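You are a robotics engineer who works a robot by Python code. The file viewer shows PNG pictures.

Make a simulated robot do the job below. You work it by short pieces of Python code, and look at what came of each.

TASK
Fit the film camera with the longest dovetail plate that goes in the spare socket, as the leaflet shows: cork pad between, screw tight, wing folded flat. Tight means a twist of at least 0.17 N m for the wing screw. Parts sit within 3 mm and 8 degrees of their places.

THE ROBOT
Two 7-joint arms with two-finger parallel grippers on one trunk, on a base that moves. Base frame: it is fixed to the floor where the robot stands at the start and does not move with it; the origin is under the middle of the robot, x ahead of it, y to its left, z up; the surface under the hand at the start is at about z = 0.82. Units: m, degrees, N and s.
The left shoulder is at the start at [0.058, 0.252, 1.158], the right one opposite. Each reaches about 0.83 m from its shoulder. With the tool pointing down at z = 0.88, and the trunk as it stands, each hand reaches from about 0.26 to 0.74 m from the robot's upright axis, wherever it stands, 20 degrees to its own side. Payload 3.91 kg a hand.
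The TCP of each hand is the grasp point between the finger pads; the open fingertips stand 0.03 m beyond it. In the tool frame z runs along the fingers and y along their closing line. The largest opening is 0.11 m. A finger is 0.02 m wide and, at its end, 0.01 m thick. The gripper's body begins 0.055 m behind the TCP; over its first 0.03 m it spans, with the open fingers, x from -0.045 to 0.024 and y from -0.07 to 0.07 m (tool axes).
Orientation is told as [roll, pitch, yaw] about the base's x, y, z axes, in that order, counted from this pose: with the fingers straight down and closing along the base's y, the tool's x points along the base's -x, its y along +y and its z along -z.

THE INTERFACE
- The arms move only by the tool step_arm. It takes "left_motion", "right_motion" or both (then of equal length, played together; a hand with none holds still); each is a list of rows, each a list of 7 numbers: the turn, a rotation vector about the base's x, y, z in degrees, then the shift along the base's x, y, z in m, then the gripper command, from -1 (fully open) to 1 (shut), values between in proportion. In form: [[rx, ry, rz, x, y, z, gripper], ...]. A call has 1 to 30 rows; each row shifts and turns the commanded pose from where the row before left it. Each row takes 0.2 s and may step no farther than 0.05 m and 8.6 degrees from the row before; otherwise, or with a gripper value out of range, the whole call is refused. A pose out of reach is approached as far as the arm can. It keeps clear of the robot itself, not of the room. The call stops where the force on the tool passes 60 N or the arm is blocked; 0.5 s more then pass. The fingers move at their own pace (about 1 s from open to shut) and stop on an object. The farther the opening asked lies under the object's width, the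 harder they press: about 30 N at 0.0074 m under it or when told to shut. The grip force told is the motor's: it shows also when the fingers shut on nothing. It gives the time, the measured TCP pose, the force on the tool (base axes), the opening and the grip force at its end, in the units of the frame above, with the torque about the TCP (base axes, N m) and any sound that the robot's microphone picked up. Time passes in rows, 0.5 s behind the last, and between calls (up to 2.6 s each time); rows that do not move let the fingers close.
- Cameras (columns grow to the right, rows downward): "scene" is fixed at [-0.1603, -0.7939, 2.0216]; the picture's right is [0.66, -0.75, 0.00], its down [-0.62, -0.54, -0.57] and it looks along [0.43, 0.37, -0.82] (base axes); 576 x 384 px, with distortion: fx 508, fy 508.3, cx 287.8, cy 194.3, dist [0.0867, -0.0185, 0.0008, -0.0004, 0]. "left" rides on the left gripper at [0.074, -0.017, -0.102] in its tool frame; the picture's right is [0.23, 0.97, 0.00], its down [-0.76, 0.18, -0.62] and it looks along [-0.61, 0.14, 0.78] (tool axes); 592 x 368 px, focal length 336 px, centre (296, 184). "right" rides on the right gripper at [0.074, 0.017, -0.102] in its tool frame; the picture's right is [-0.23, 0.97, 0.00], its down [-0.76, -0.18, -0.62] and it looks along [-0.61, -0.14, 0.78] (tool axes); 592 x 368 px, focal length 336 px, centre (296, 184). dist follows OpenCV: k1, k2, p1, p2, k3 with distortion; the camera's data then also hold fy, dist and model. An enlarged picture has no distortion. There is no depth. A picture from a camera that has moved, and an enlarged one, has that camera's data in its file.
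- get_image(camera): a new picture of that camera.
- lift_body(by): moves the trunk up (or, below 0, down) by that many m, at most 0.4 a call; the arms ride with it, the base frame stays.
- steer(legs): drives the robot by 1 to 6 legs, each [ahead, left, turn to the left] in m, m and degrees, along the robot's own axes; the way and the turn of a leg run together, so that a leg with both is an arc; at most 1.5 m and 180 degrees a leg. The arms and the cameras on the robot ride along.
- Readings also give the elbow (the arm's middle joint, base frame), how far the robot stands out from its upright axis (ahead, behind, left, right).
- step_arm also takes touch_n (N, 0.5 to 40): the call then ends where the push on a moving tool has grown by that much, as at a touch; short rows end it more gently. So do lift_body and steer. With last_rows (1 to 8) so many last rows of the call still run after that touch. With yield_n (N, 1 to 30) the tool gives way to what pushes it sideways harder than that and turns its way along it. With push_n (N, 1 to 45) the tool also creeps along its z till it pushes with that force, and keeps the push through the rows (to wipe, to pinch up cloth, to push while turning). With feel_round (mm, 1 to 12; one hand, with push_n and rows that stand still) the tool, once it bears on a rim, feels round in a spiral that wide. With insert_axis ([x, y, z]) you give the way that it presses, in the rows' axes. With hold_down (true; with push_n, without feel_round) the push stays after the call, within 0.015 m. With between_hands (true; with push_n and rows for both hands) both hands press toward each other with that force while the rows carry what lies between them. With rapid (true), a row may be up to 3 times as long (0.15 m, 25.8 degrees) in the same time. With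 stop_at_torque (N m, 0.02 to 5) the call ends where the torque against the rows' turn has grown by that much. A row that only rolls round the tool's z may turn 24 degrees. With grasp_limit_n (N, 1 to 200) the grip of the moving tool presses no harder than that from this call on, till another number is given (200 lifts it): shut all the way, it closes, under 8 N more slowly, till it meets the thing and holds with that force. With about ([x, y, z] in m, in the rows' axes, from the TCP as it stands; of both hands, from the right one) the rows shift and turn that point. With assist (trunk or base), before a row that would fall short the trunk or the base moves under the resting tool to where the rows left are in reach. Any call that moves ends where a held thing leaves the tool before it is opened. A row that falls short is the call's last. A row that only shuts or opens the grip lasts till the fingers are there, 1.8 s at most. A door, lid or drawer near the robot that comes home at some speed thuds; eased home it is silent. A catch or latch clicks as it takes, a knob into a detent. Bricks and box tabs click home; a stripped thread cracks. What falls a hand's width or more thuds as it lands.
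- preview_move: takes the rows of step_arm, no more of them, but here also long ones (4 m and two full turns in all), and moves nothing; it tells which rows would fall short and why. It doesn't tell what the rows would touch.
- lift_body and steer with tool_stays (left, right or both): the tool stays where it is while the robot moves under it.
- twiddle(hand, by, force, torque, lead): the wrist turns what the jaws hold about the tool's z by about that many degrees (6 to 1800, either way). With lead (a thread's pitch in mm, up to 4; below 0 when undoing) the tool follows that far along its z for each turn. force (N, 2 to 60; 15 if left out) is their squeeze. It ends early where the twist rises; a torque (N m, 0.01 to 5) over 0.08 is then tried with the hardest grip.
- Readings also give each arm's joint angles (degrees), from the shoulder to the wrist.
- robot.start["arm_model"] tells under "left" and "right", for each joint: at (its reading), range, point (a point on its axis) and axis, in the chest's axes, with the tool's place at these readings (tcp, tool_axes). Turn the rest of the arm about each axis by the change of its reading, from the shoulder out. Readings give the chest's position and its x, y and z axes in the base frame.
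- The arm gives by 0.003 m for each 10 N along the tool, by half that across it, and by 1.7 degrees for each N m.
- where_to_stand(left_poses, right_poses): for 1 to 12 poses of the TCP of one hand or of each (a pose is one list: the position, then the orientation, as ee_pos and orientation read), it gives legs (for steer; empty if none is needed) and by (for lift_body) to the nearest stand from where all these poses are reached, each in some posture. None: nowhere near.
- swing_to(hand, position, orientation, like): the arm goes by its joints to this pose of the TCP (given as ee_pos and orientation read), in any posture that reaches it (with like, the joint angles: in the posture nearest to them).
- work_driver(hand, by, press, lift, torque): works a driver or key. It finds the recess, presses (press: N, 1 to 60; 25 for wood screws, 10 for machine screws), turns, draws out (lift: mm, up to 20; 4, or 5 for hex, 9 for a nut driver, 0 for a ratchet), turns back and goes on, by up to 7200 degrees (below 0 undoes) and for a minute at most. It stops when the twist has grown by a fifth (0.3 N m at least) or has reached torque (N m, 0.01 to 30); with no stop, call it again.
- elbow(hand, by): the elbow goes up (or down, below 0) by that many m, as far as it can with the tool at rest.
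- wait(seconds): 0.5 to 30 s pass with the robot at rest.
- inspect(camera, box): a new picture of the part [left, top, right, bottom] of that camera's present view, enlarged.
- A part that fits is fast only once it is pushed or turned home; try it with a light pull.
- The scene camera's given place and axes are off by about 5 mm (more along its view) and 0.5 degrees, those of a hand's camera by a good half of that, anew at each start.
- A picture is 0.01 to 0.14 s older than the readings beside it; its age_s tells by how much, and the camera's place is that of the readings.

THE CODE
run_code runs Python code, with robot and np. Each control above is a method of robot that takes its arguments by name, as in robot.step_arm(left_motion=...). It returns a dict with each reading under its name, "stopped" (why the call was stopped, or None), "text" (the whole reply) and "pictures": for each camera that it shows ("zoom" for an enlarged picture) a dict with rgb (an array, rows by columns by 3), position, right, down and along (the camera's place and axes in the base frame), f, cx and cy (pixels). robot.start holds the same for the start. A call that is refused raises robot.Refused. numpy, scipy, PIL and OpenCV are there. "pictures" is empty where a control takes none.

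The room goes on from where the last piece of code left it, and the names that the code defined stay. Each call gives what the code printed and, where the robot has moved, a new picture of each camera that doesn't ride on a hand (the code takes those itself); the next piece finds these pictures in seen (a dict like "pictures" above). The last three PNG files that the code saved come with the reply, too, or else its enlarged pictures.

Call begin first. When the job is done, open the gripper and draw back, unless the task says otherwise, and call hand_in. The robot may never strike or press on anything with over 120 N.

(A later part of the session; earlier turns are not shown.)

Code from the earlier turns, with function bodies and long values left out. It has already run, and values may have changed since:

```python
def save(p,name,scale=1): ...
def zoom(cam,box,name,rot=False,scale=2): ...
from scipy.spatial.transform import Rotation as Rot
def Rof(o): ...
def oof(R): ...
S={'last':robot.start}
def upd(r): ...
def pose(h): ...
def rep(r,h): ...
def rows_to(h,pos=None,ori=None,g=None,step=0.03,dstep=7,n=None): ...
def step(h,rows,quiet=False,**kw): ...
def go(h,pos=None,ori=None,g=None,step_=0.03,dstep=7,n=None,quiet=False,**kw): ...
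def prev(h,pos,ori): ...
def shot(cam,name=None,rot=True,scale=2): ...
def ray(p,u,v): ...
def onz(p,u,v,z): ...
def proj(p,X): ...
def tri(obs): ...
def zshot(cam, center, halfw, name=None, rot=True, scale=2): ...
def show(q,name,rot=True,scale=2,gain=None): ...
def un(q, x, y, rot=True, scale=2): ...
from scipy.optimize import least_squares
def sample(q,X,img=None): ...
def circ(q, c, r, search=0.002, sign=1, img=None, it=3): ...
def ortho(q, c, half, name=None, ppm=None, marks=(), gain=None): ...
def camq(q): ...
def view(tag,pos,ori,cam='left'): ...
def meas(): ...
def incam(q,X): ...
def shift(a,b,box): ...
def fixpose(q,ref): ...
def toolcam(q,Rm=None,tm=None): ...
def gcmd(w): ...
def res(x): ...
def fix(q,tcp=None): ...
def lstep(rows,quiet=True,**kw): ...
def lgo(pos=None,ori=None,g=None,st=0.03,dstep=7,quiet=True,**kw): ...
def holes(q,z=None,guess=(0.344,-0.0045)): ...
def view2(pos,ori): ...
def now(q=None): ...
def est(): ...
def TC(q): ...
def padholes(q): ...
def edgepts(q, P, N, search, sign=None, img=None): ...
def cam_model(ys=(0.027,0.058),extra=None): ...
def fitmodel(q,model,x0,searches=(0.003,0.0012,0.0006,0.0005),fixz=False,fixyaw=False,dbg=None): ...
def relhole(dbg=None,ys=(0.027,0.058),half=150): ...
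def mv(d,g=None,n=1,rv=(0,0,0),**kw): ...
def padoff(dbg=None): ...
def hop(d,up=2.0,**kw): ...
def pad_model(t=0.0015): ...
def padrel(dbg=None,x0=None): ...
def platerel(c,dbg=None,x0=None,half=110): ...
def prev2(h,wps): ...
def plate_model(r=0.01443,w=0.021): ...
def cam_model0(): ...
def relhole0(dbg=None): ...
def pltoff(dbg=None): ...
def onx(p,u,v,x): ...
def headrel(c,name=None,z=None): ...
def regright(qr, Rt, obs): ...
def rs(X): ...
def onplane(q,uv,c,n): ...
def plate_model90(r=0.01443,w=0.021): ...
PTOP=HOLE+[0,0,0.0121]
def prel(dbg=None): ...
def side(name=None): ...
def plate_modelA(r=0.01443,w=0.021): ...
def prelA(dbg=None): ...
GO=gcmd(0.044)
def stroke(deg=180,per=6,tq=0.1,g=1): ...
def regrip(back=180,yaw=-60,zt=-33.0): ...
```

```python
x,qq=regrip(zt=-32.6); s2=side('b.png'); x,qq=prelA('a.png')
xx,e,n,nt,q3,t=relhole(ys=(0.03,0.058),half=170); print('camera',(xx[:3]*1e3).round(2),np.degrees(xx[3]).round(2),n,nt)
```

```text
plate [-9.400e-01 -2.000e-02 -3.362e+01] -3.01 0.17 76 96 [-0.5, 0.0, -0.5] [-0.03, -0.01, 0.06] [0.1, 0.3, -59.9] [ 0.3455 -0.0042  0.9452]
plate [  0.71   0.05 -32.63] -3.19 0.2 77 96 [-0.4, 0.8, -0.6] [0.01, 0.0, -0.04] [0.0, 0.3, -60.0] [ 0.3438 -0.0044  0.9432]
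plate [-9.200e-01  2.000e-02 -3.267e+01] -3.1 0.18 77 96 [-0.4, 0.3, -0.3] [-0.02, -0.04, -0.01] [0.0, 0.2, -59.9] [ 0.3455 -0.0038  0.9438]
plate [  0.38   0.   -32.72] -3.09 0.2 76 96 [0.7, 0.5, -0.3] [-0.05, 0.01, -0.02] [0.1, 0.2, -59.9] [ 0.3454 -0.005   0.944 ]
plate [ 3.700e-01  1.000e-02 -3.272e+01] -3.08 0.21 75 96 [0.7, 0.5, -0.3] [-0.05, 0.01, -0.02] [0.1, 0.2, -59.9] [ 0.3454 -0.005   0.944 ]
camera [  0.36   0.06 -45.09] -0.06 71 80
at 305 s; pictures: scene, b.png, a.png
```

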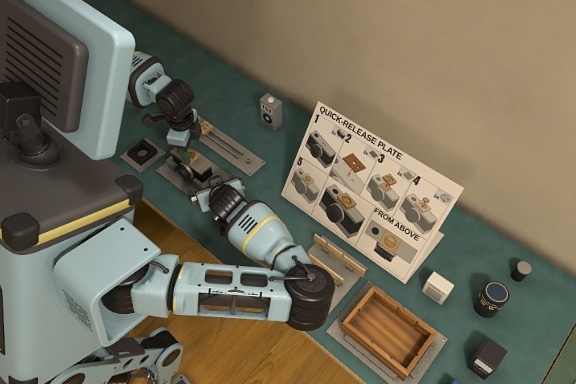

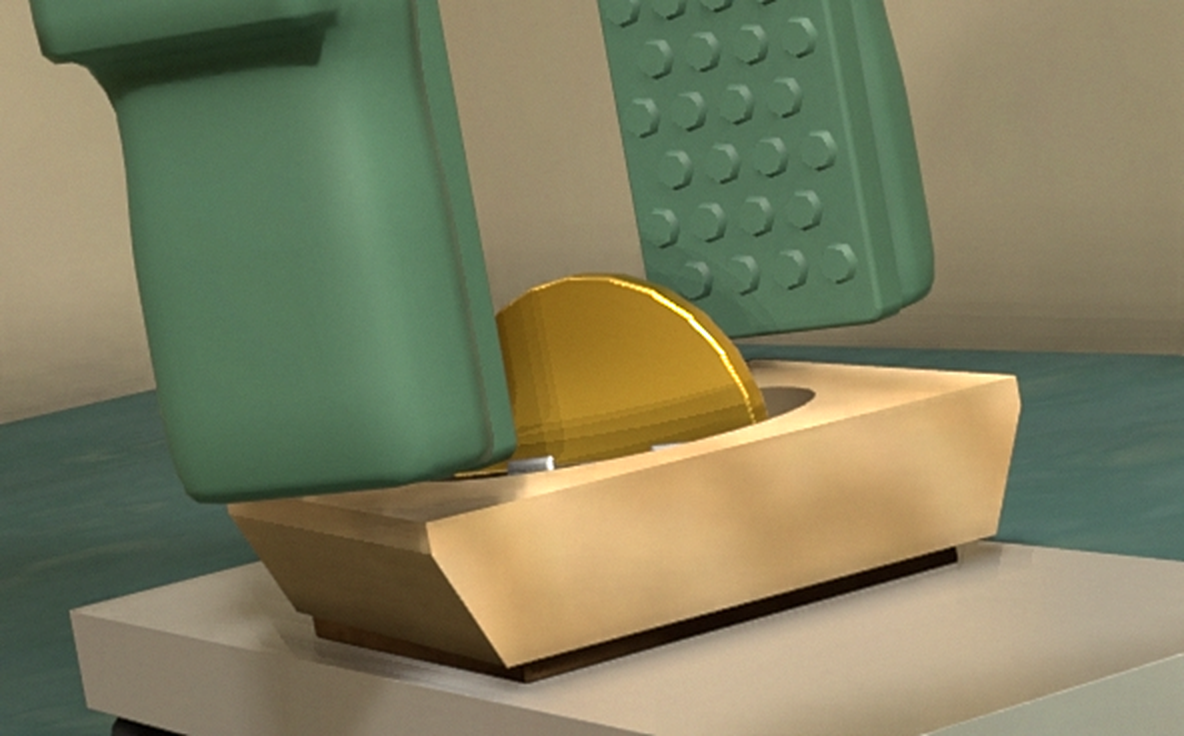

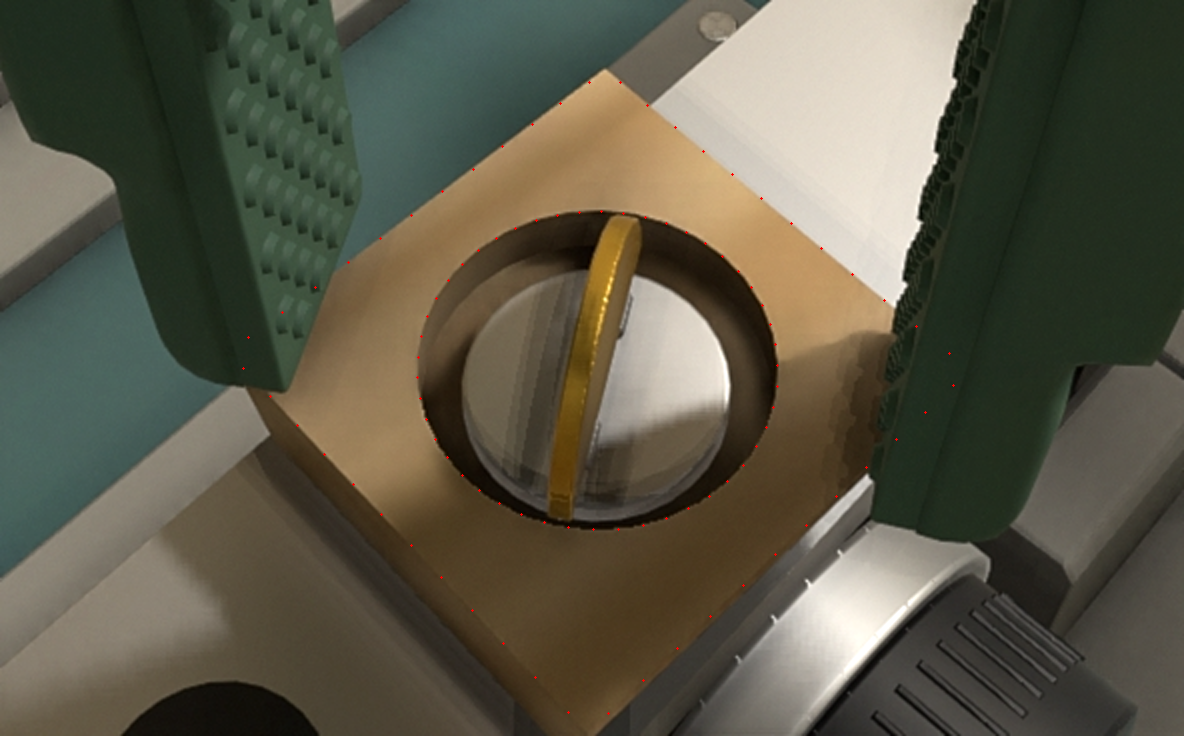

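```python
def avgT(n=6):
    T=[];F=[]
    for i in range(n):
        r=upd(robot.wait(seconds=0.5)); T.append(r['left_ft_torque']); F.append(r['left_mean force'])
        if any(k in r['text'] for k in('sound','crack','click','thud')): print(r['text'])
    return np.mean(T,0),np.mean(F,0),np.std(T,0)[2]
T0,F0,sd=avgT(10); print('base',T0.round(3),F0.round(2),sd)
r=lstep([[0,0,0,0,0,0,gcmd(0.008)]]); r=lstep([[0,0,0,0,0,0,1]]); r=lstep([[0,0,0,0,0,0,1]]*2,quiet=False)
for i in range(8):
    r=lstep([[0,0,-1.5,0,0,0,1]]*4,stop_at_torque=0.1)
    T,F,sd=avgT(4); print(i,S['last']['left_orientation'],'T',T.round(3),'F',F.round(1),S['last']['left_opening'])
    if T[2]-T0[2]>0.14 or r['stopped']: break
s2=side('a.png')
```

```text
base [-0.008  0.002  0.001] [ 0.   -0.05 -0.03] 0.022113344387495983
left t 311.9 pos [0.346, -0.0052, 0.945] ori [0.1, 0.2, -60.0] F [1.1, -0.1, 0.5] T [0.03, -0.03, -0.02] open 0.0009 gf 29.6 stopped None
   > left joints allow a turn about the tool's z of: [190.0, -150.0]
0 [0.3, 0.3, -66.1] T [ 0.015 -0.005  0.032] F [-0.1  0.  -0. ] 0.0009
1 [0.0, 0.4, -71.8] T [-0.012 -0.01   0.028] F [-0.2  0.1 -0.2] 0.0009
2 [-0.1, 0.4, -77.7] T [-0.008  0.005  0.042] F [-0.3 -0.2  0.1] 0.0009
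3 [0.0, 0.5, -83.7] T [0.005 0.    0.03 ] F [-0.1 -0.2 -0. ] 0.0009
4 [0.1, 0.4, -89.7] T [-0.032  0.005  0.045] F [-0.2  0.  -0. ] 0.0009
5 [0.1, 0.4, -95.8] T [-0.012 -0.005  0.058] F [-0.  -0.  -0.1] 0.0009
left t 334.5 pos [0.3455, -0.0054, 0.9449] ori [0.1, 0.4, -98.6] F [-0.2, 0.4, -1.1] T [-0.04, 0.02, 0.08] open 0.0009 gf 30.5 stopped stopped in row 3 (left hand): the torque grew by the amount asked; the commanded pose is now the measured one
   > left joints allow a turn about the tool's z of: [150.0, -190.0]
   > stopped in row 3 (left hand): the torque grew by the amount asked; the commanded pose is now the measured one
6 [0.1, 0.5, -98.6] T [0.01  0.005 0.05 ] F [-0.  -0.2  0. ] 0.0009
at 337 s; pictures: scene, a.png
```

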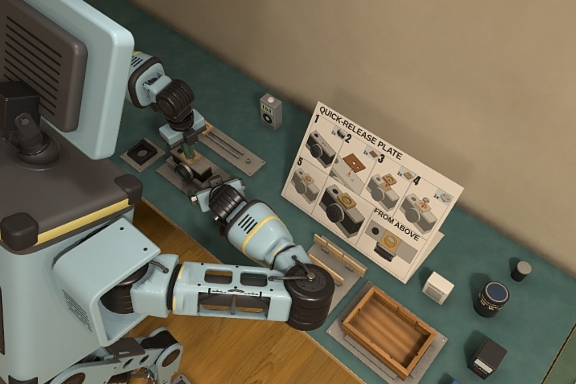

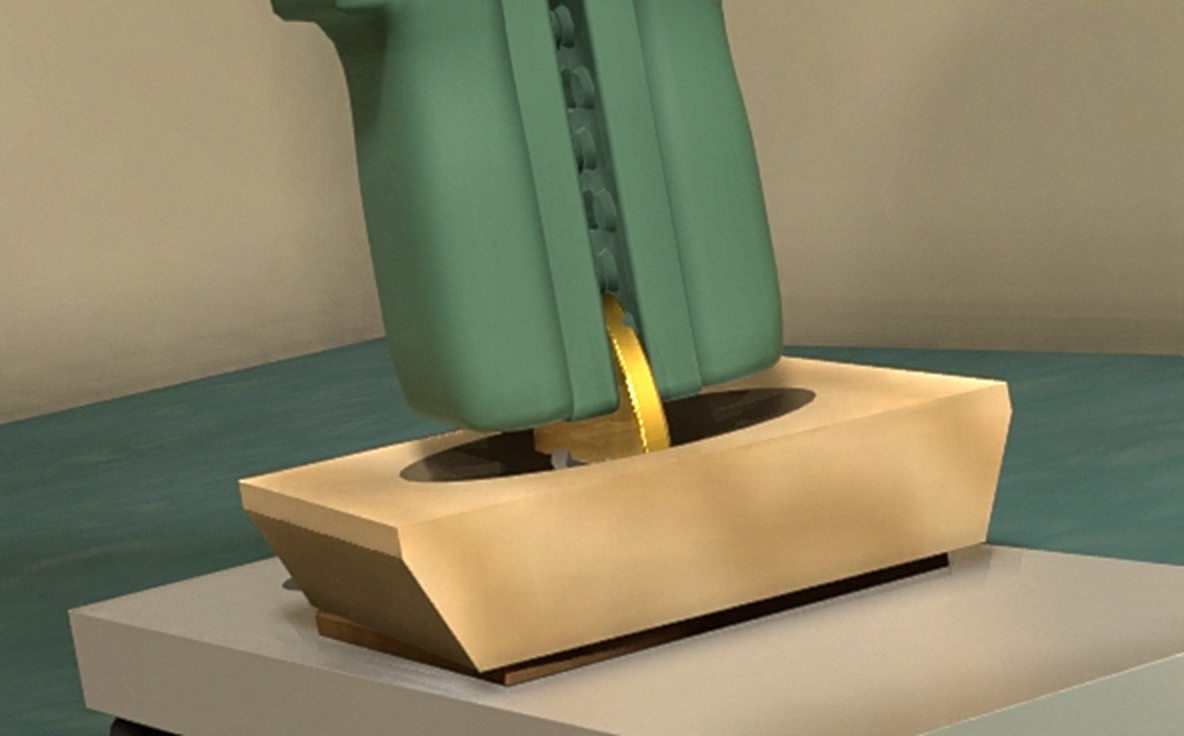

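```python
r=lstep([[0,0,0,0,0,0,GO]]); r=lstep([[0,0,0,0,0,0,GO]])
def prelA(dbg=None,yaw0=-4):
    q=zshot('left',PTOP,105); t=now(q); qq=fix(q,[0,0,0])
    x,e,n,nt=fitmodel(qq,plate_modelA(),[*(PTOP-t),np.radians(yaw0)],dbg=dbg,searches=(0.0025,0.0015,0.001,0.0006,0.0005)); print('plate',(x[:3]*1e3).round(2),np.degrees(x[3]).round(2),round(e,2),n,nt,S['last']['left_force'],S['last']['left_ft_torque'],S['last']['left_orientation'],t.round(4)); return x*1e3,qq
x,qq=prelA('a.png')
xx,e,n,nt,q3,t=relhole(ys=(0.03,0.058),half=170); print('camera',(xx[:3]*1e3).round(2),np.degrees(xx[3]).round(2),n,nt)
s2=side('b.png')
```

```text
plate [  0.48   0.26 -32.76] -7.0 0.15 93 96 [0.2, -0.1, -0.1] [0.02, 0.0, 0.03] [0.1, 0.5, -98.6] [ 0.345  -0.0051  0.9437]
camera [ -0.38   0.44 -44.46] -0.6 55 80
at 338 s; pictures: scene, a.png, b.png
```

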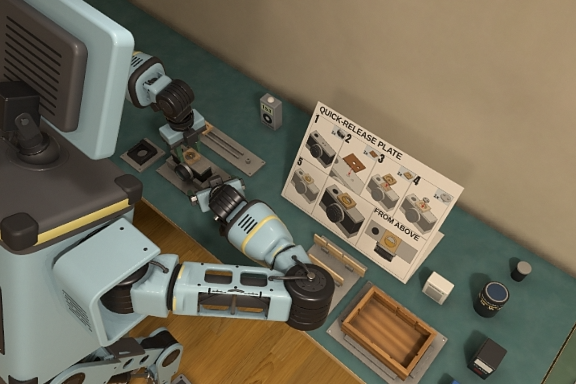

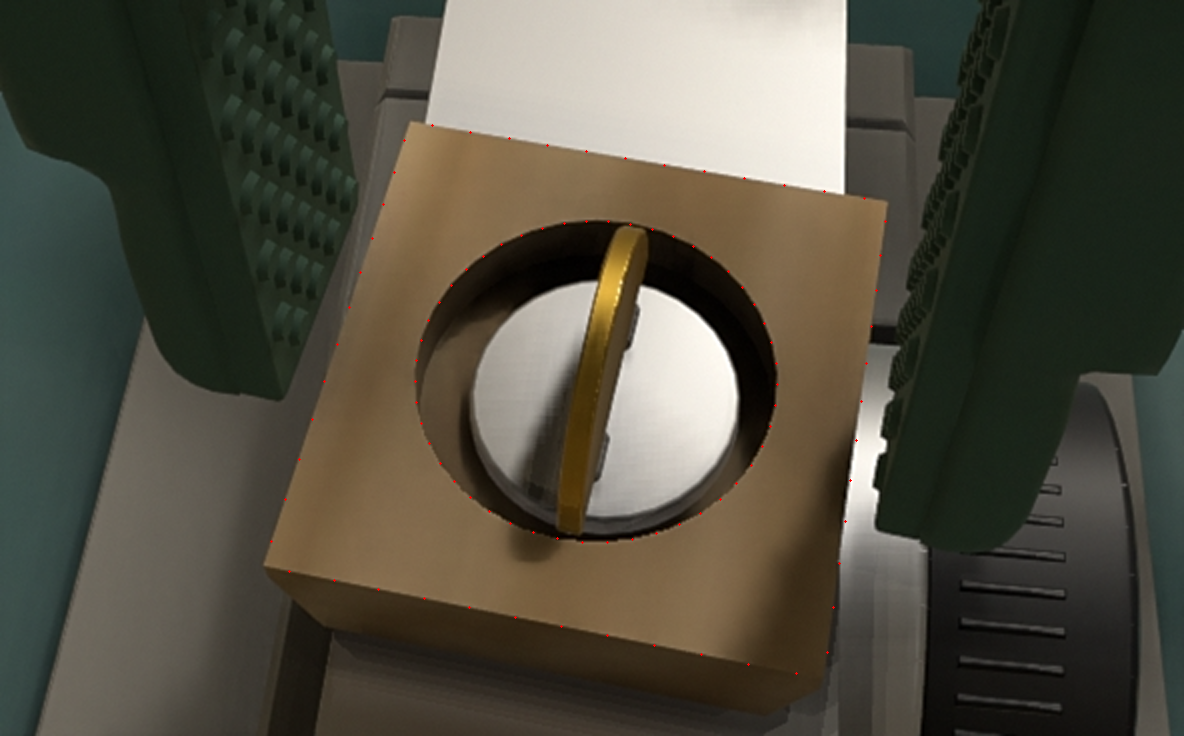

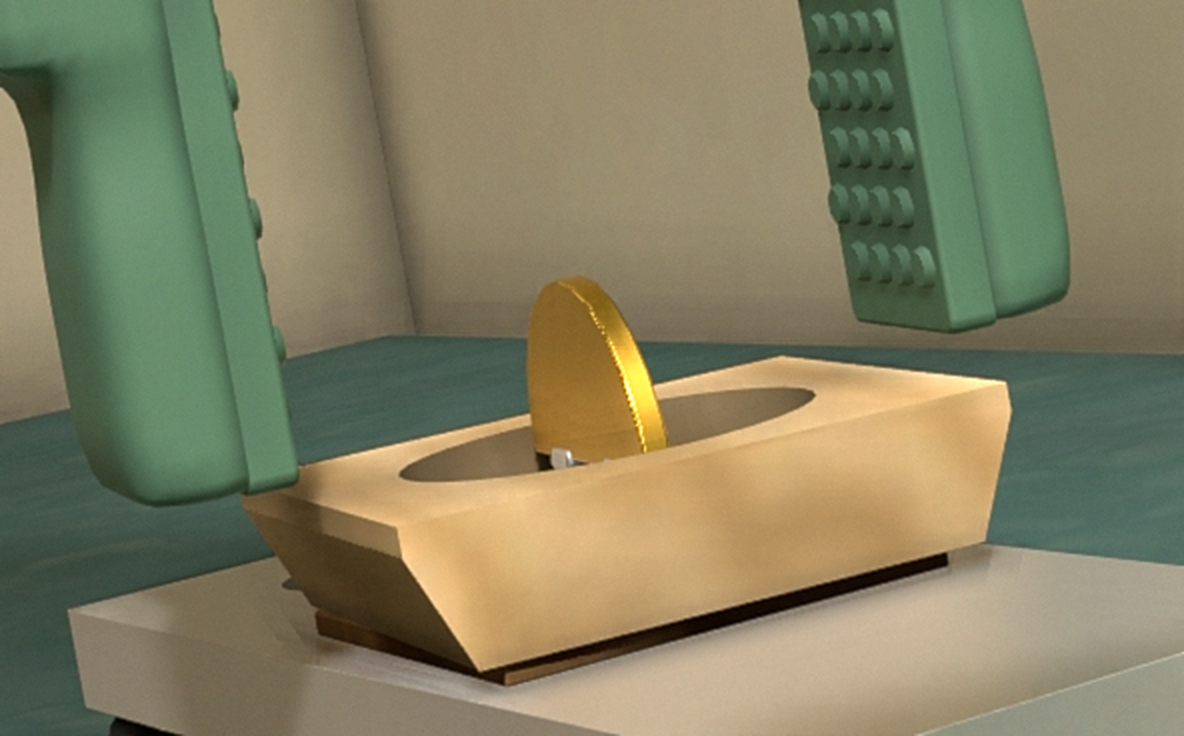

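```python
r=mv([0,0,18],n=3); r=lgo([0.345,0.0,1.02],[0,0,-90]); rep(r,'left')
print(S['last']['right_joint angles'])
prev2('right',[([0.33,-0.15,0.945],[0,-62,78]),([0.345,-0.12,0.935],[0,-72,90]),([0.345,-0.0375,0.9213],[0,-72,90])])
print(robot.where_to_stand(right_poses=[[0.345,-0.12,0.935,0,-72,90],[0.345,-0.0375,0.9213,0,-72,90]])['text'])
```

```text
left t 339.3 pos [0.3439, 0.0013, 1.0185] ori [0.2, -0.3, -89.9] F [-0.8, -0.3, -0.1] T [0.03, 0.05, -0.02] open 0.0443 gf 0.1 stopped None
   > left joints allow a turn about the tool's z of: [160.0, -180.0]
[103.5, 56.6, -101.4, 134.6, -130.2, 32.9, -151.8]
7 every row is in reach
legs: []
by: 0.0
at 339 s; pictures: scene
```

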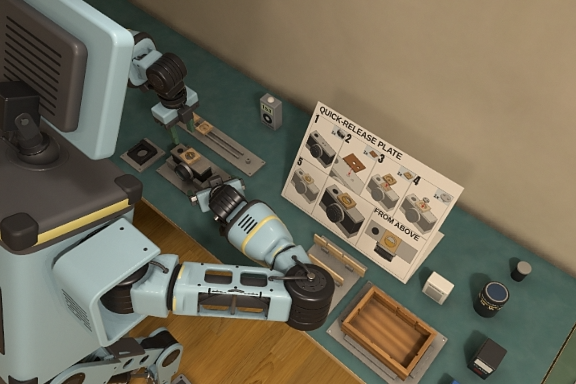

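```python
r=go('right',[0.325,-0.15,0.95],[0,-62,78],g=gcmd(0.07),step_=0.015,dstep=4); print(r['right_joint angles'],r['right_elbow'])
r=go('right',[0.345,-0.115,0.935],[0,-72,90],step_=0.015,dstep=4); print(r['right_joint angles'],r['right_elbow'])
p=shot('right','a.png'); p=shot('left','b.png')
```

```text
right t 341.4 pos [0.3248, -0.15, 0.9495] ori [0.0, -62.3, 77.9] F [-0.8, -0.3, 0.3] T [0.0, -0.02, 0.02] open 0.0699 gf 0.0 stopped None
   > right joints allow a turn about the tool's z of: [340.0, -50.0]
[135.7, 46.0, -141.5, 124.2, -116.1, -10.3, -163.8] [0.1958, -0.5369, 1.2295]
right t 342.7 pos [0.3431, -0.1132, 0.9355] ori [-0.6, -71.5, 90.5] F [0.4, 0.9, 0.0] T [0.04, 0.02, -0.02] open 0.0699 gf 0.1 stopped None
   > right joints allow a turn about the tool's z of: [320.0, -40.0]
[128.4, 35.0, -141.6, 108.6, -132.8, -31.5, -150.6] [0.2358, -0.4859, 1.2146]
at 343 s; pictures: scene, a.png, b.png
```

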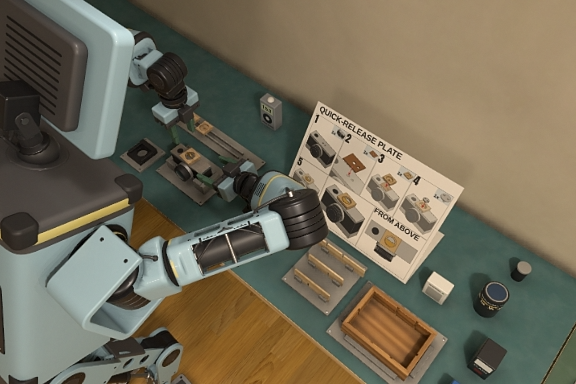

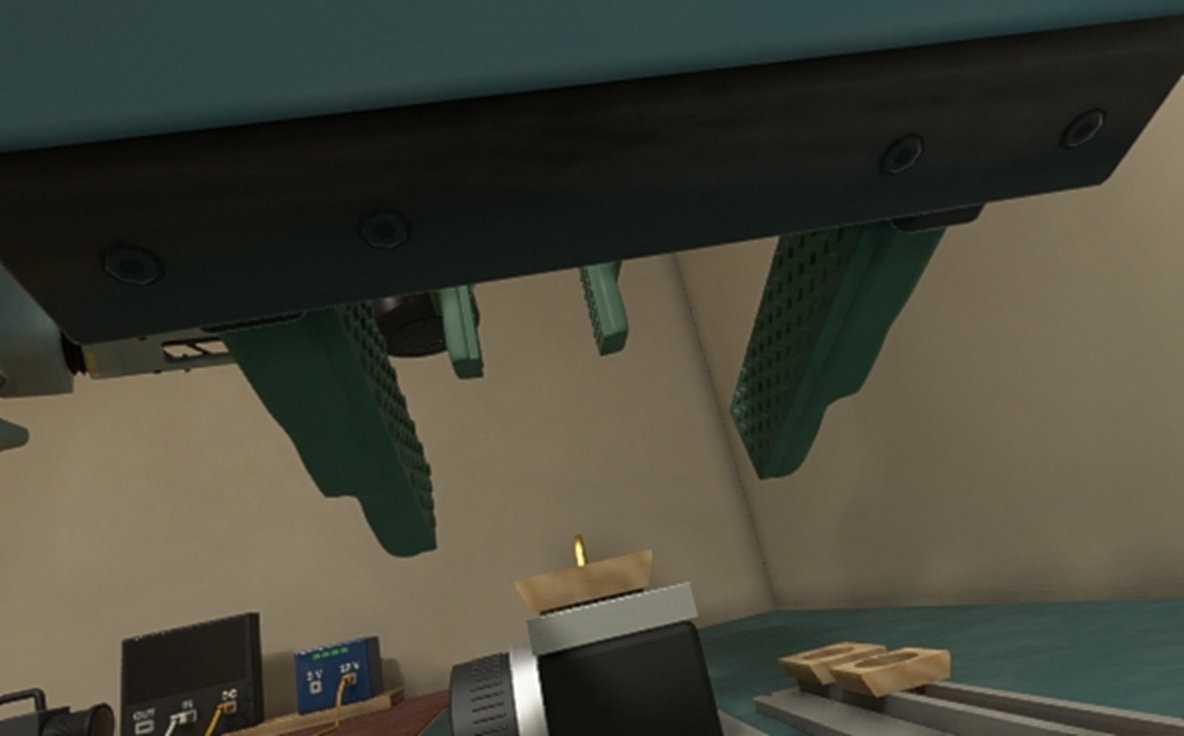

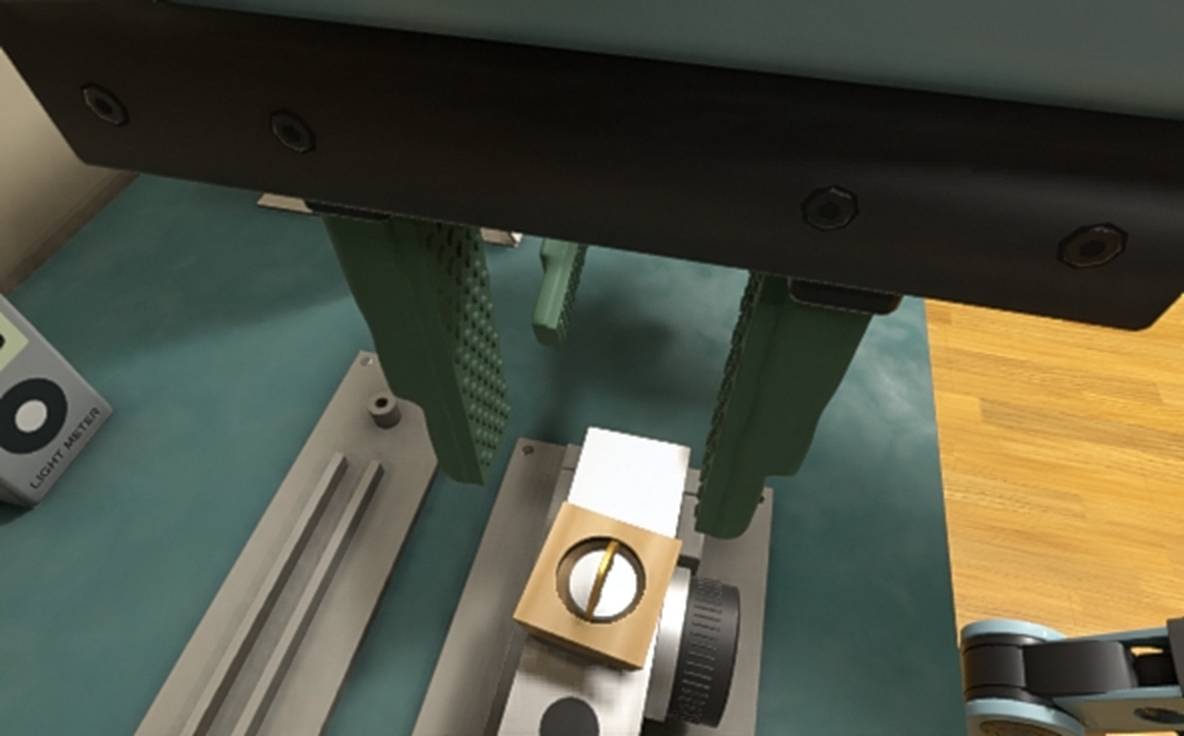

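```python
r=lstep([[0,0,0,0,0,0,-1]])
r=go('right',[0.345,-0.075,0.926],[0,-72,90],g=gcmd(0.06),step_=0.01,touch_n=5)
r=go('right',[0.345,-0.039,0.9228],[0,-72,90],step_=0.006,touch_n=5)
q=robot.inspect(camera='right',box=[190,60,410,196])['pictures']['zoom']; show(q,'a.png')
q=zshot('left',PTOP+[0,-0.01,0],90,'b.png')
```

```text
right t 345.7 pos [0.3463, -0.0737, 0.926] ori [0.4, -71.9, 89.6] F [-0.8, -0.3, 0.0] T [0.02, -0.04, -0.03] open 0.06 gf 0.0 stopped None
   > right joints allow a turn about the tool's z of: [330.0, -40.0]
right t 347.5 pos [0.3451, -0.0418, 0.9218] ori [-0.6, -72.2, 90.5] F [-0.4, -0.6, 0.2] T [0.05, 0.02, 0.0] open 0.06 gf 0.0 stopped None
   > right joints allow a turn about the tool's z of: [340.0, -40.0]
at 348 s; pictures: scene, a.png, b.png
```

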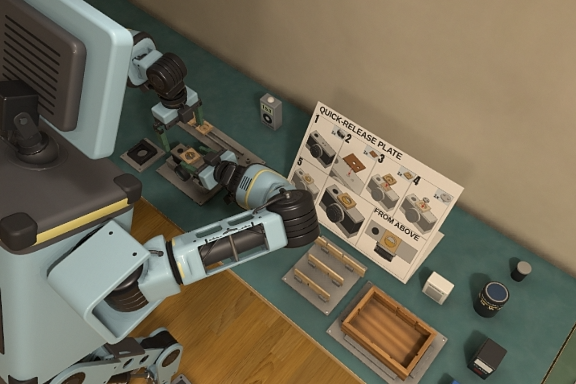

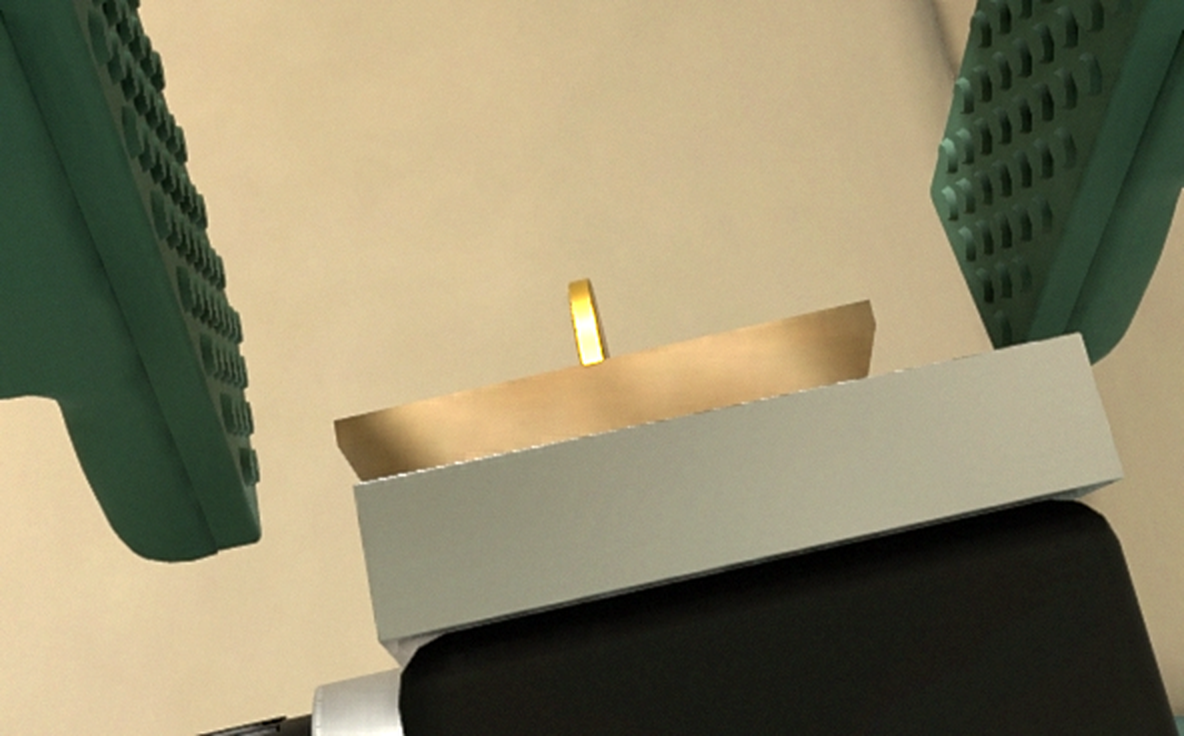

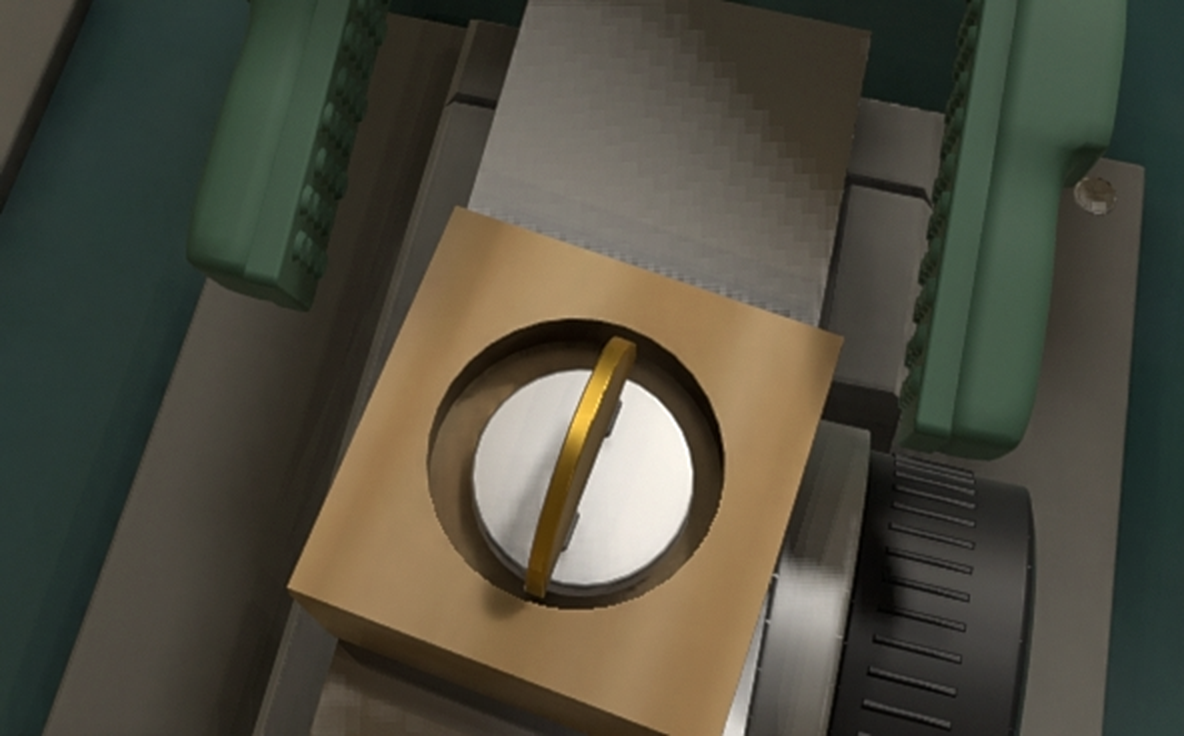

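```python
t=now(q); qq=fix(q,[0,0,0])
x,e,n,nt=fitmodel(qq,plate_modelA(),[*(PTOP-t),np.radians(-7)],searches=(0.0025,0.0015,0.001,0.0006,0.0005)); print('plate',(x*1e3).round(2),np.degrees(x[3]),n,nt,(x[:3]+t).round(4))
Rr=Rof(pose('right')[1])
ob=[([-0.0097,-0.0308,0.03],(275,277)),([0.0097,-0.0308,0.03],(309,309)),([-0.0097,0.0308,0.03],(951,436)),([0.0097,0.0308,0.03],(897,450))]
print(Rr.round(2))
s2=least_squares(lambda p_:np.concatenate([proj(qq,p_+Rr@np.array(X))-np.array(un(qq,*uv)[1:]) for X,uv in ob]),pose('right')[0]-t,x_scale=1e-3)
print('right tcp - plate top',((s2.x-x[:3])*1e3).round(1),s2.fun.round(1),'by readings',((pose('right')[0]-x[:3]-t)*1e3).round(1))
for X,_ in ob: print(((s2.x+Rr@np.array(X)-x[:3])*1e3).round(1))
```

```text
plate [   0.17   -5.97 -107.83 -122.57] -7.022855792106043 91 96 [ 0.345  -0.0049  0.9114]
[[ 0.   -1.    0.  ]
 [-0.31  0.    0.95]
 [-0.95 -0.   -0.31]]
right tcp - plate top [ -1.2 -34.2  18.4] [ 0.8 -2.5  0.1 -0.4  7.9  2.  -9.6  0.8] by readings [  0.1 -36.9  10.4]
[29.6 -2.8 18.6]
[29.7 -8.7  0.1]
[-32.   -2.7  18.4]
[-31.9  -8.6  -0.1]
at 348 s; pictures: none, as the robot has not moved
```

```python
qr=robot.inspect(camera='right',box=[190,60,410,196])['pictures']['zoom']; show(qr,'a.png')
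pr=np.array(qr['position'])-pose('right')[0]
fo=[([0.0097,0.0308,0.03],(260,541)),([-0.0097,-0.0308,0.03],(931,194))]
s3=least_squares(lambda d:np.r_[np.concatenate([proj({**qr,'position':pr+d},Rr@np.array(X))-np.array(un(qr,*uv)[1:]) for X,uv in fo]),d/0.003],np.zeros(3),x_scale=1e-3); print(s3.x*1e3,s3.fun.round(1))
qrr={**qr,'position':pr+s3.x}; Rp=Rot.from_euler('z',-7,degrees=True).as_matrix()
po=[([-0.021,-0.021,0],(335,421)),([0.021,-0.021,0],(869,300))]
s4=least_squares(lambda c:np.concatenate([proj(qrr,c+Rp@np.array(X))-np.array(un(qr,*uv)[1:]) for X,uv in po]),[0,0.037,-0.01],x_scale=1e-3); print('plate top rel right tcp',(s4.x*1e3).round(1),s4.fun.round(1))
```

```text
[-1.08802913  0.22634598 -1.13497785] [-0.4 -0.8  0.5  0.9 -0.4  0.1 -0.4]
plate top rel right tcp [  0.1  37.9 -11.5] [-0.  -0.2  0.   0.2]
at 348 s; pictures: a.png
```

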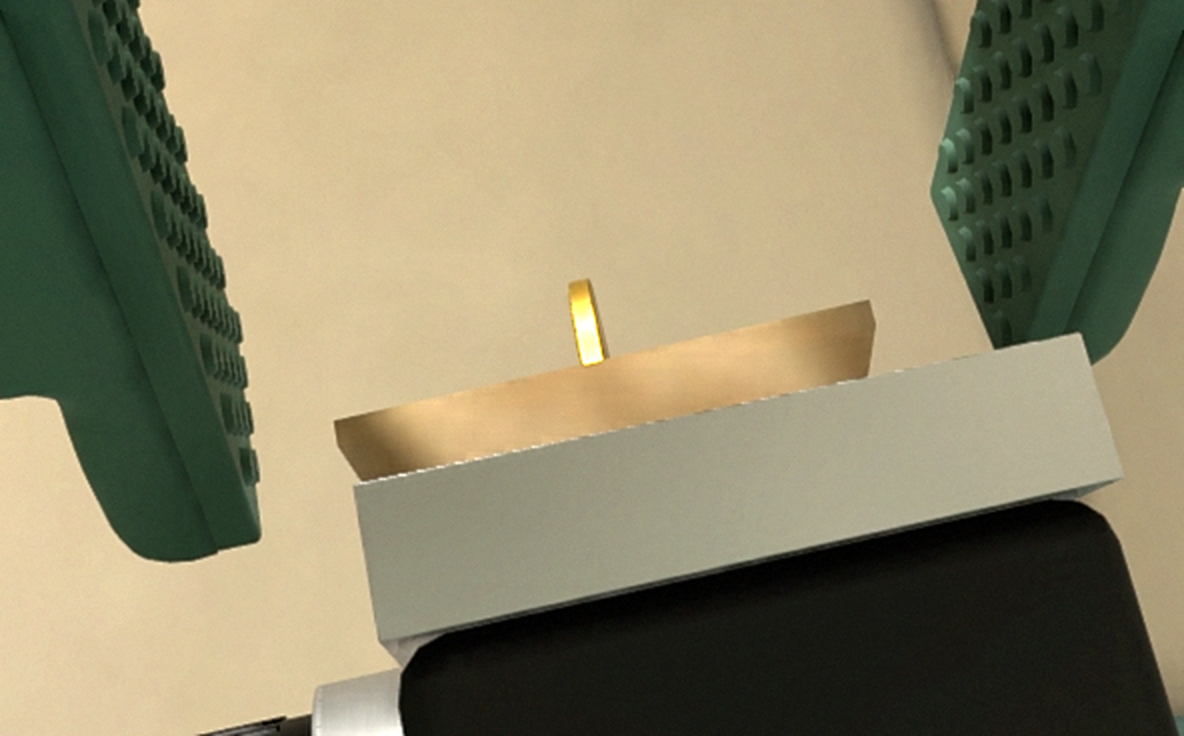

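```python
r=step('right',[[0,0,0,-0.0005/3,0.008/3,-0.002/3,gcmd(0.052)]]*3,touch_n=5)
r=step('right',[[0,0,0,0,0,0,1]],grasp_limit_n=7); r=step('right',[[0,0,0,0,0,0,1]]*3)
q=zshot('left',PTOP+[0,-0.01,0],90,'a.png')
r=step('right',[[0,0,0,0,0,0,1]]*4,grasp_limit_n=30); r=step('right',[[0,0,0,0,0,0,1]]*4)
def both(dbg=None,yaw0=-1):
    q=zshot('left',PTOP+[0,0.012,0],100); t=now(q); qq=fix(q,[0,0,0])
    x,e,n,nt=fitmodel(qq,plate_modelA(),[*(PTOP-t),np.radians(yaw0)],searches=(0.0025,0.0015,0.001,0.0006,0.0005),dbg=dbg)
    xx,e2,n2,nt2,q3,t=relhole(ys=(0.03,0.058),half=150)
    print('plate',(x[:3]*1e3).round(2),np.degrees(x[3]).round(2),n,nt,'camera',(xx[:3]*1e3).round(2),np.degrees(xx[3]).round(2),n2,nt2); return x,xx
x,xx=both('b.png')
```

```text
right t 348.6 pos [0.3452, -0.0329, 0.9206] ori [-0.6, -72.2, 90.5] F [0.0, 0.8, 0.3] T [0.02, 0.0, 0.02] open 0.052 gf 0.0 stopped None
   > right joints allow a turn about the tool's z of: [340.0, -40.0]
right t 349.6 pos [0.3448, -0.0329, 0.9208] ori [-0.5, -72.2, 90.4] F [-1.1, -0.5, 0.3] T [0.0, 0.03, -0.14] open 0.0435 gf 6.8 stopped None
   > right joints allow a turn about the tool's z of: [340.0, -40.0]
right t 350.3 pos [0.3448, -0.0329, 0.9208] ori [-0.5, -72.2, 90.4] F [-0.9, -0.4, 0.1] T [0.0, 0.03, -0.08] open 0.0437 gf 6.5 stopped None
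   > right joints allow a turn about the tool's z of: [340.0, -40.0]
right t 351.2 pos [0.344, -0.0327, 0.9225] ori [0.0, -72.2, 89.5] F [-2.4, -1.9, 0.7] T [-0.01, 0.01, -0.23] open 0.043 gf 27.7 stopped None
   > right joints allow a turn about the tool's z of: [340.0, -40.0]
right t 352.1 pos [0.344, -0.0326, 0.9226] ori [0.1, -72.2, 89.5] F [-2.6, -1.8, 1.3] T [-0.02, 0.06, -0.3] open 0.043 gf 28.4 stopped None
   > right joints allow a turn about the tool's z of: [340.0, -40.0]
plate [   0.77   -5.65 -107.76] -5.86 92 96 camera [  -0.23   -5.53 -119.87] 0.3 37 80
at 352 s; pictures: scene, a.png, b.png
```

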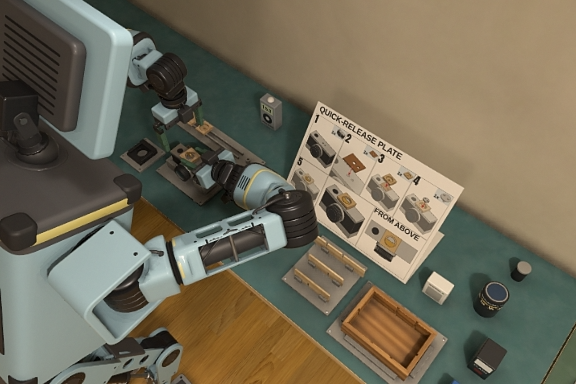

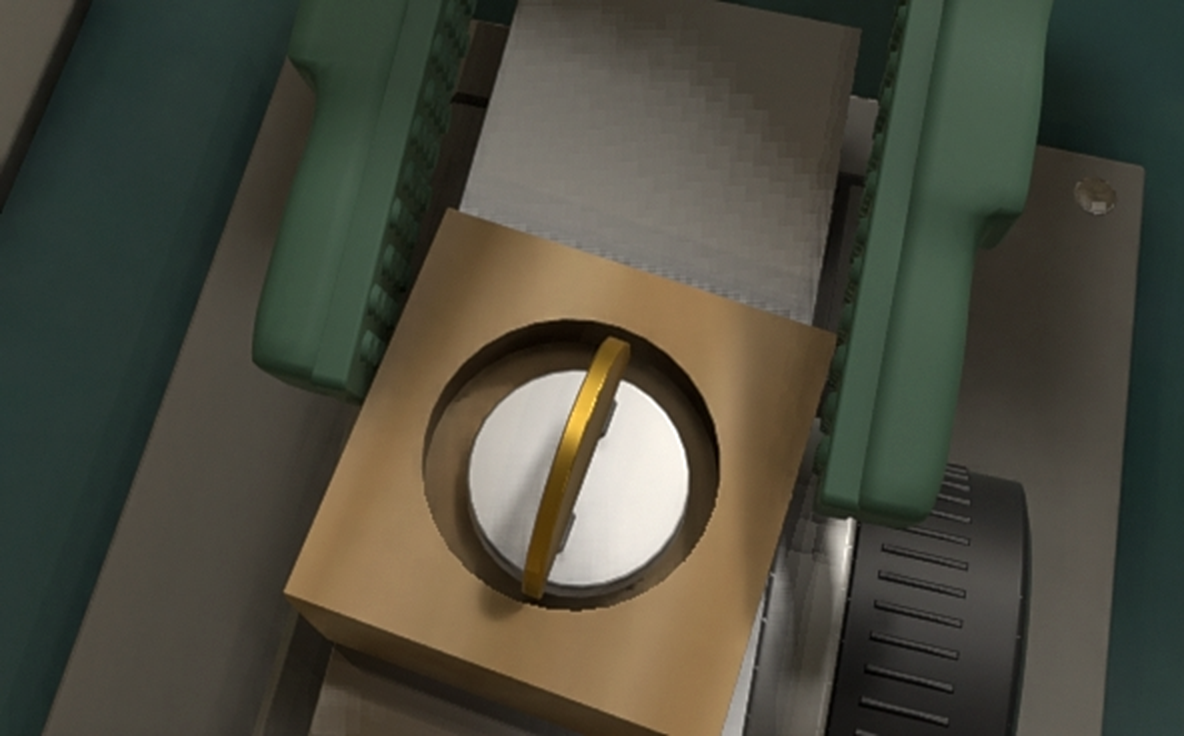

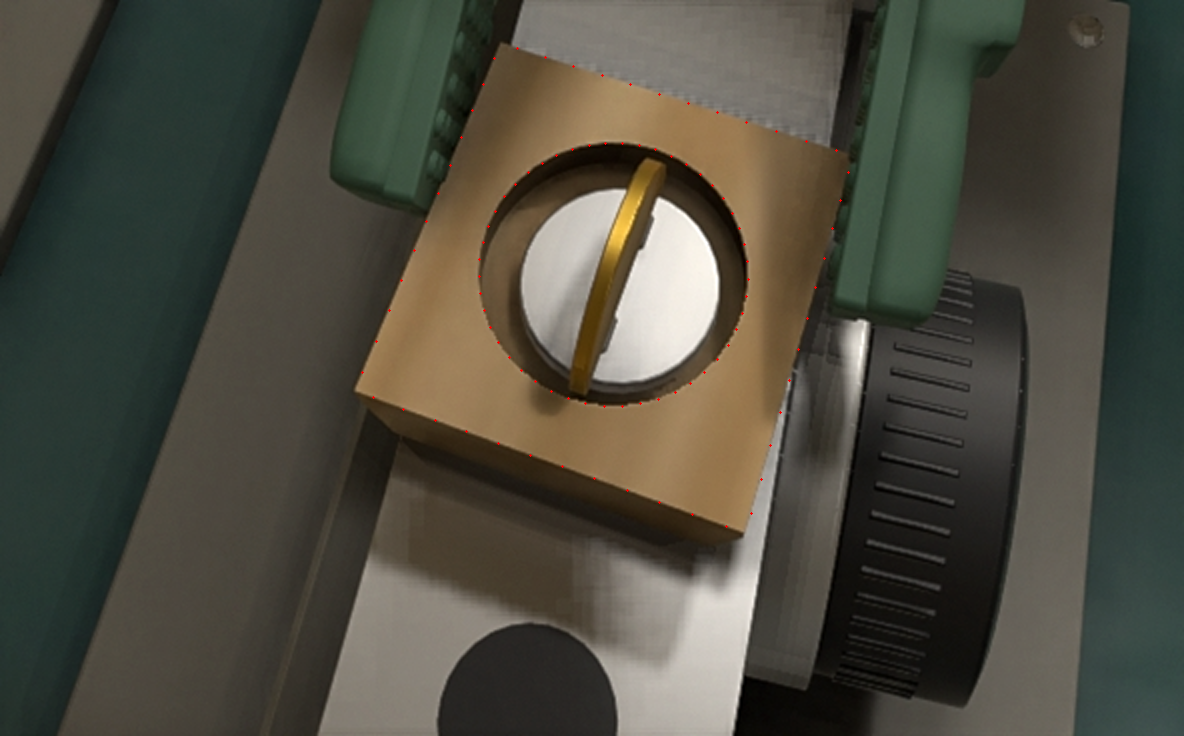

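```python
r=step('right',[[0,0,0,0,0,0,gcmd(0.05)]]*2)
prev2('left',[([0.345,-0.0045,0.965],[0,0,-98]),([0.345,-0.0045,0.944],[0,0,-98]),([0.345,-0.0045,0.944],[0,0,0])])
prev2('left',[([0.345,-0.0045,0.965],[0,0,-98]),([0.345,-0.0045,0.944],[0,0,-98]),([0.345,-0.0045,0.944],[0,0,-185])])
r=lstep([[0,0,0,0,0,0,gcmd(0.03)]])
r=lgo([0.345,-0.0045,0.975],[0,0,-98],st=0.012,touch_n=5); rep(r,'left')
x,qq=prelA('a.png',yaw0=-6)
```

```text
right t 352.9 pos [0.3452, -0.0327, 0.9222] ori [0.0, -72.1, 89.9] F [0.4, 0.2, 0.3] T [-0.01, -0.02, 0.0] open 0.0498 gf 0.1 stopped None
   > right joints allow a turn about the tool's z of: [340.0, -40.0]
16 every row is in reach
14 every row is in reach
left t 356.2 pos [0.3442, -0.0061, 0.9751] ori [-0.4, 0.2, -97.8] F [-0.3, 0.7, -0.1] T [0.0, 0.01, -0.04] open 0.0294 gf 0.1 stopped None
   > left joints allow a turn about the tool's z of: [150.0, -180.0]
plate [  0.46   0.87 -64.03] -5.99 0.16 90 96 [-0.3, 0.7, -0.1] [0.0, 0.01, -0.04] [-0.4, 0.2, -97.8] [ 0.3439 -0.0061  0.9753]
at 356 s; pictures: scene, a.png
```

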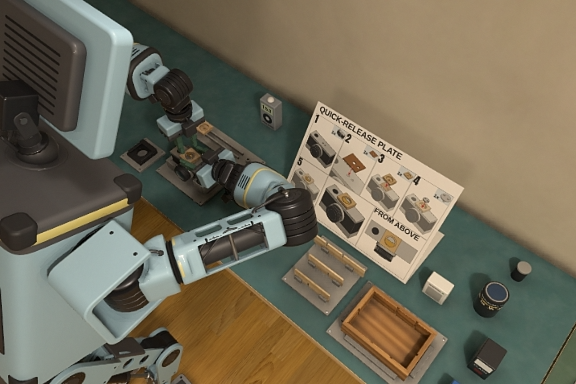

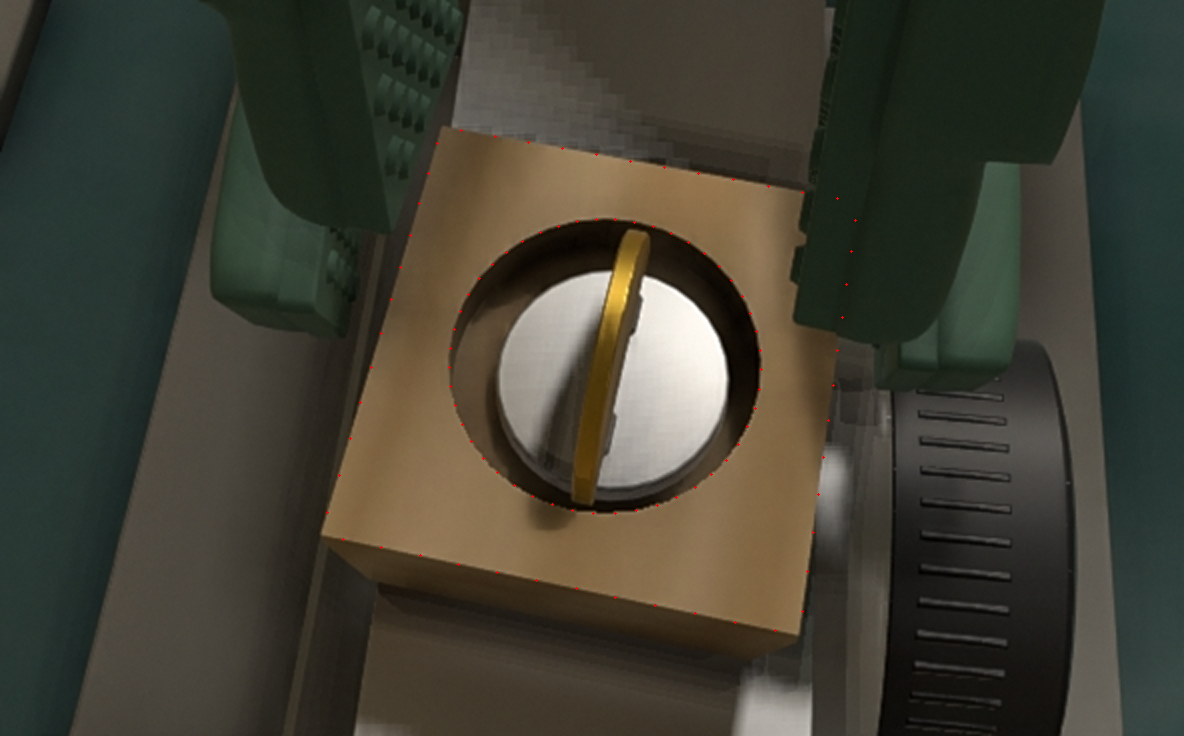

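```python
GN=gcmd(0.011)
r=mv([x[0]-0.8,x[1]+0.1,-16],g=GN,n=4,touch_n=4); x,qq=prelA(None,-6)
r=mv([(x[0]-0.8)*0.7,(x[1]+0.1)*0.7,x[2]+32.7],n=5,touch_n=4); x,qq=prelA('a.png',-6)
print(r['text'])
```

```text
plate [  0.25  -0.34 -47.24] -6.0 0.18 59 96 [0.5, -0.4, -0.3] [-0.02, -0.02, -0.01] [-0.4, 0.2, -98.2] [ 0.3443 -0.0042  0.9578]
plate [  1.16   0.55 -32.79] -5.86 0.26 44 96 [0.0, -0.2, -0.3] [-0.01, -0.03, -0.03] [-0.4, 0.3, -98.2] [ 0.3444 -0.0052  0.9441]
time: 359.0
left_ee_pos: [0.3445, -0.0045, 0.9441]
left_orientation: [-0.4, 0.3, -98.2]
left_force: [0.0, -0.2, -0.3]
left_ft_torque: [-0.01, -0.03, -0.03]
left_opening: 0.0105
left_grasp_force: 0.1
left_joint angles: [110.1, 22.9, -91.1, 105.1, 86.3, -88.8, -16.0]
left_elbow: [0.2749, 0.2945, 1.1429]
right_ee_pos: [0.3451, -0.0327, 0.9221]
right_orientation: [0.1, -72.1, 90.0]
right_force: [0.4, 0.0, 0.7]
right_ft_torque: [-0.01, 0.01, -0.01]
right_opening: 0.0498
right_grasp_force: 0.1
right_joint angles: [115.5, 29.0, -126.1, 104.0, -136.1, -20.3, -147.7]
right_elbow: [0.2608, -0.4528, 1.1541]
left joints allow a turn about the tool's z of: [150.0, -190.0]
trunk travel left (down, up): [-0.425, 0.089]
robot x, y, heading: [-0.0996, -0.0577, 0.0]
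stands out: [0.504, 0.28, 0.41, 0.468]
chest position: [-0.0612, -0.0577, 1.1732]
chest axes: [[0.9147, 0.0001, -0.4041], [-0.0001, 1.0, 0.0], [0.4041, 0.0, 0.9147]]
at 359 s; pictures: scene, a.png
```

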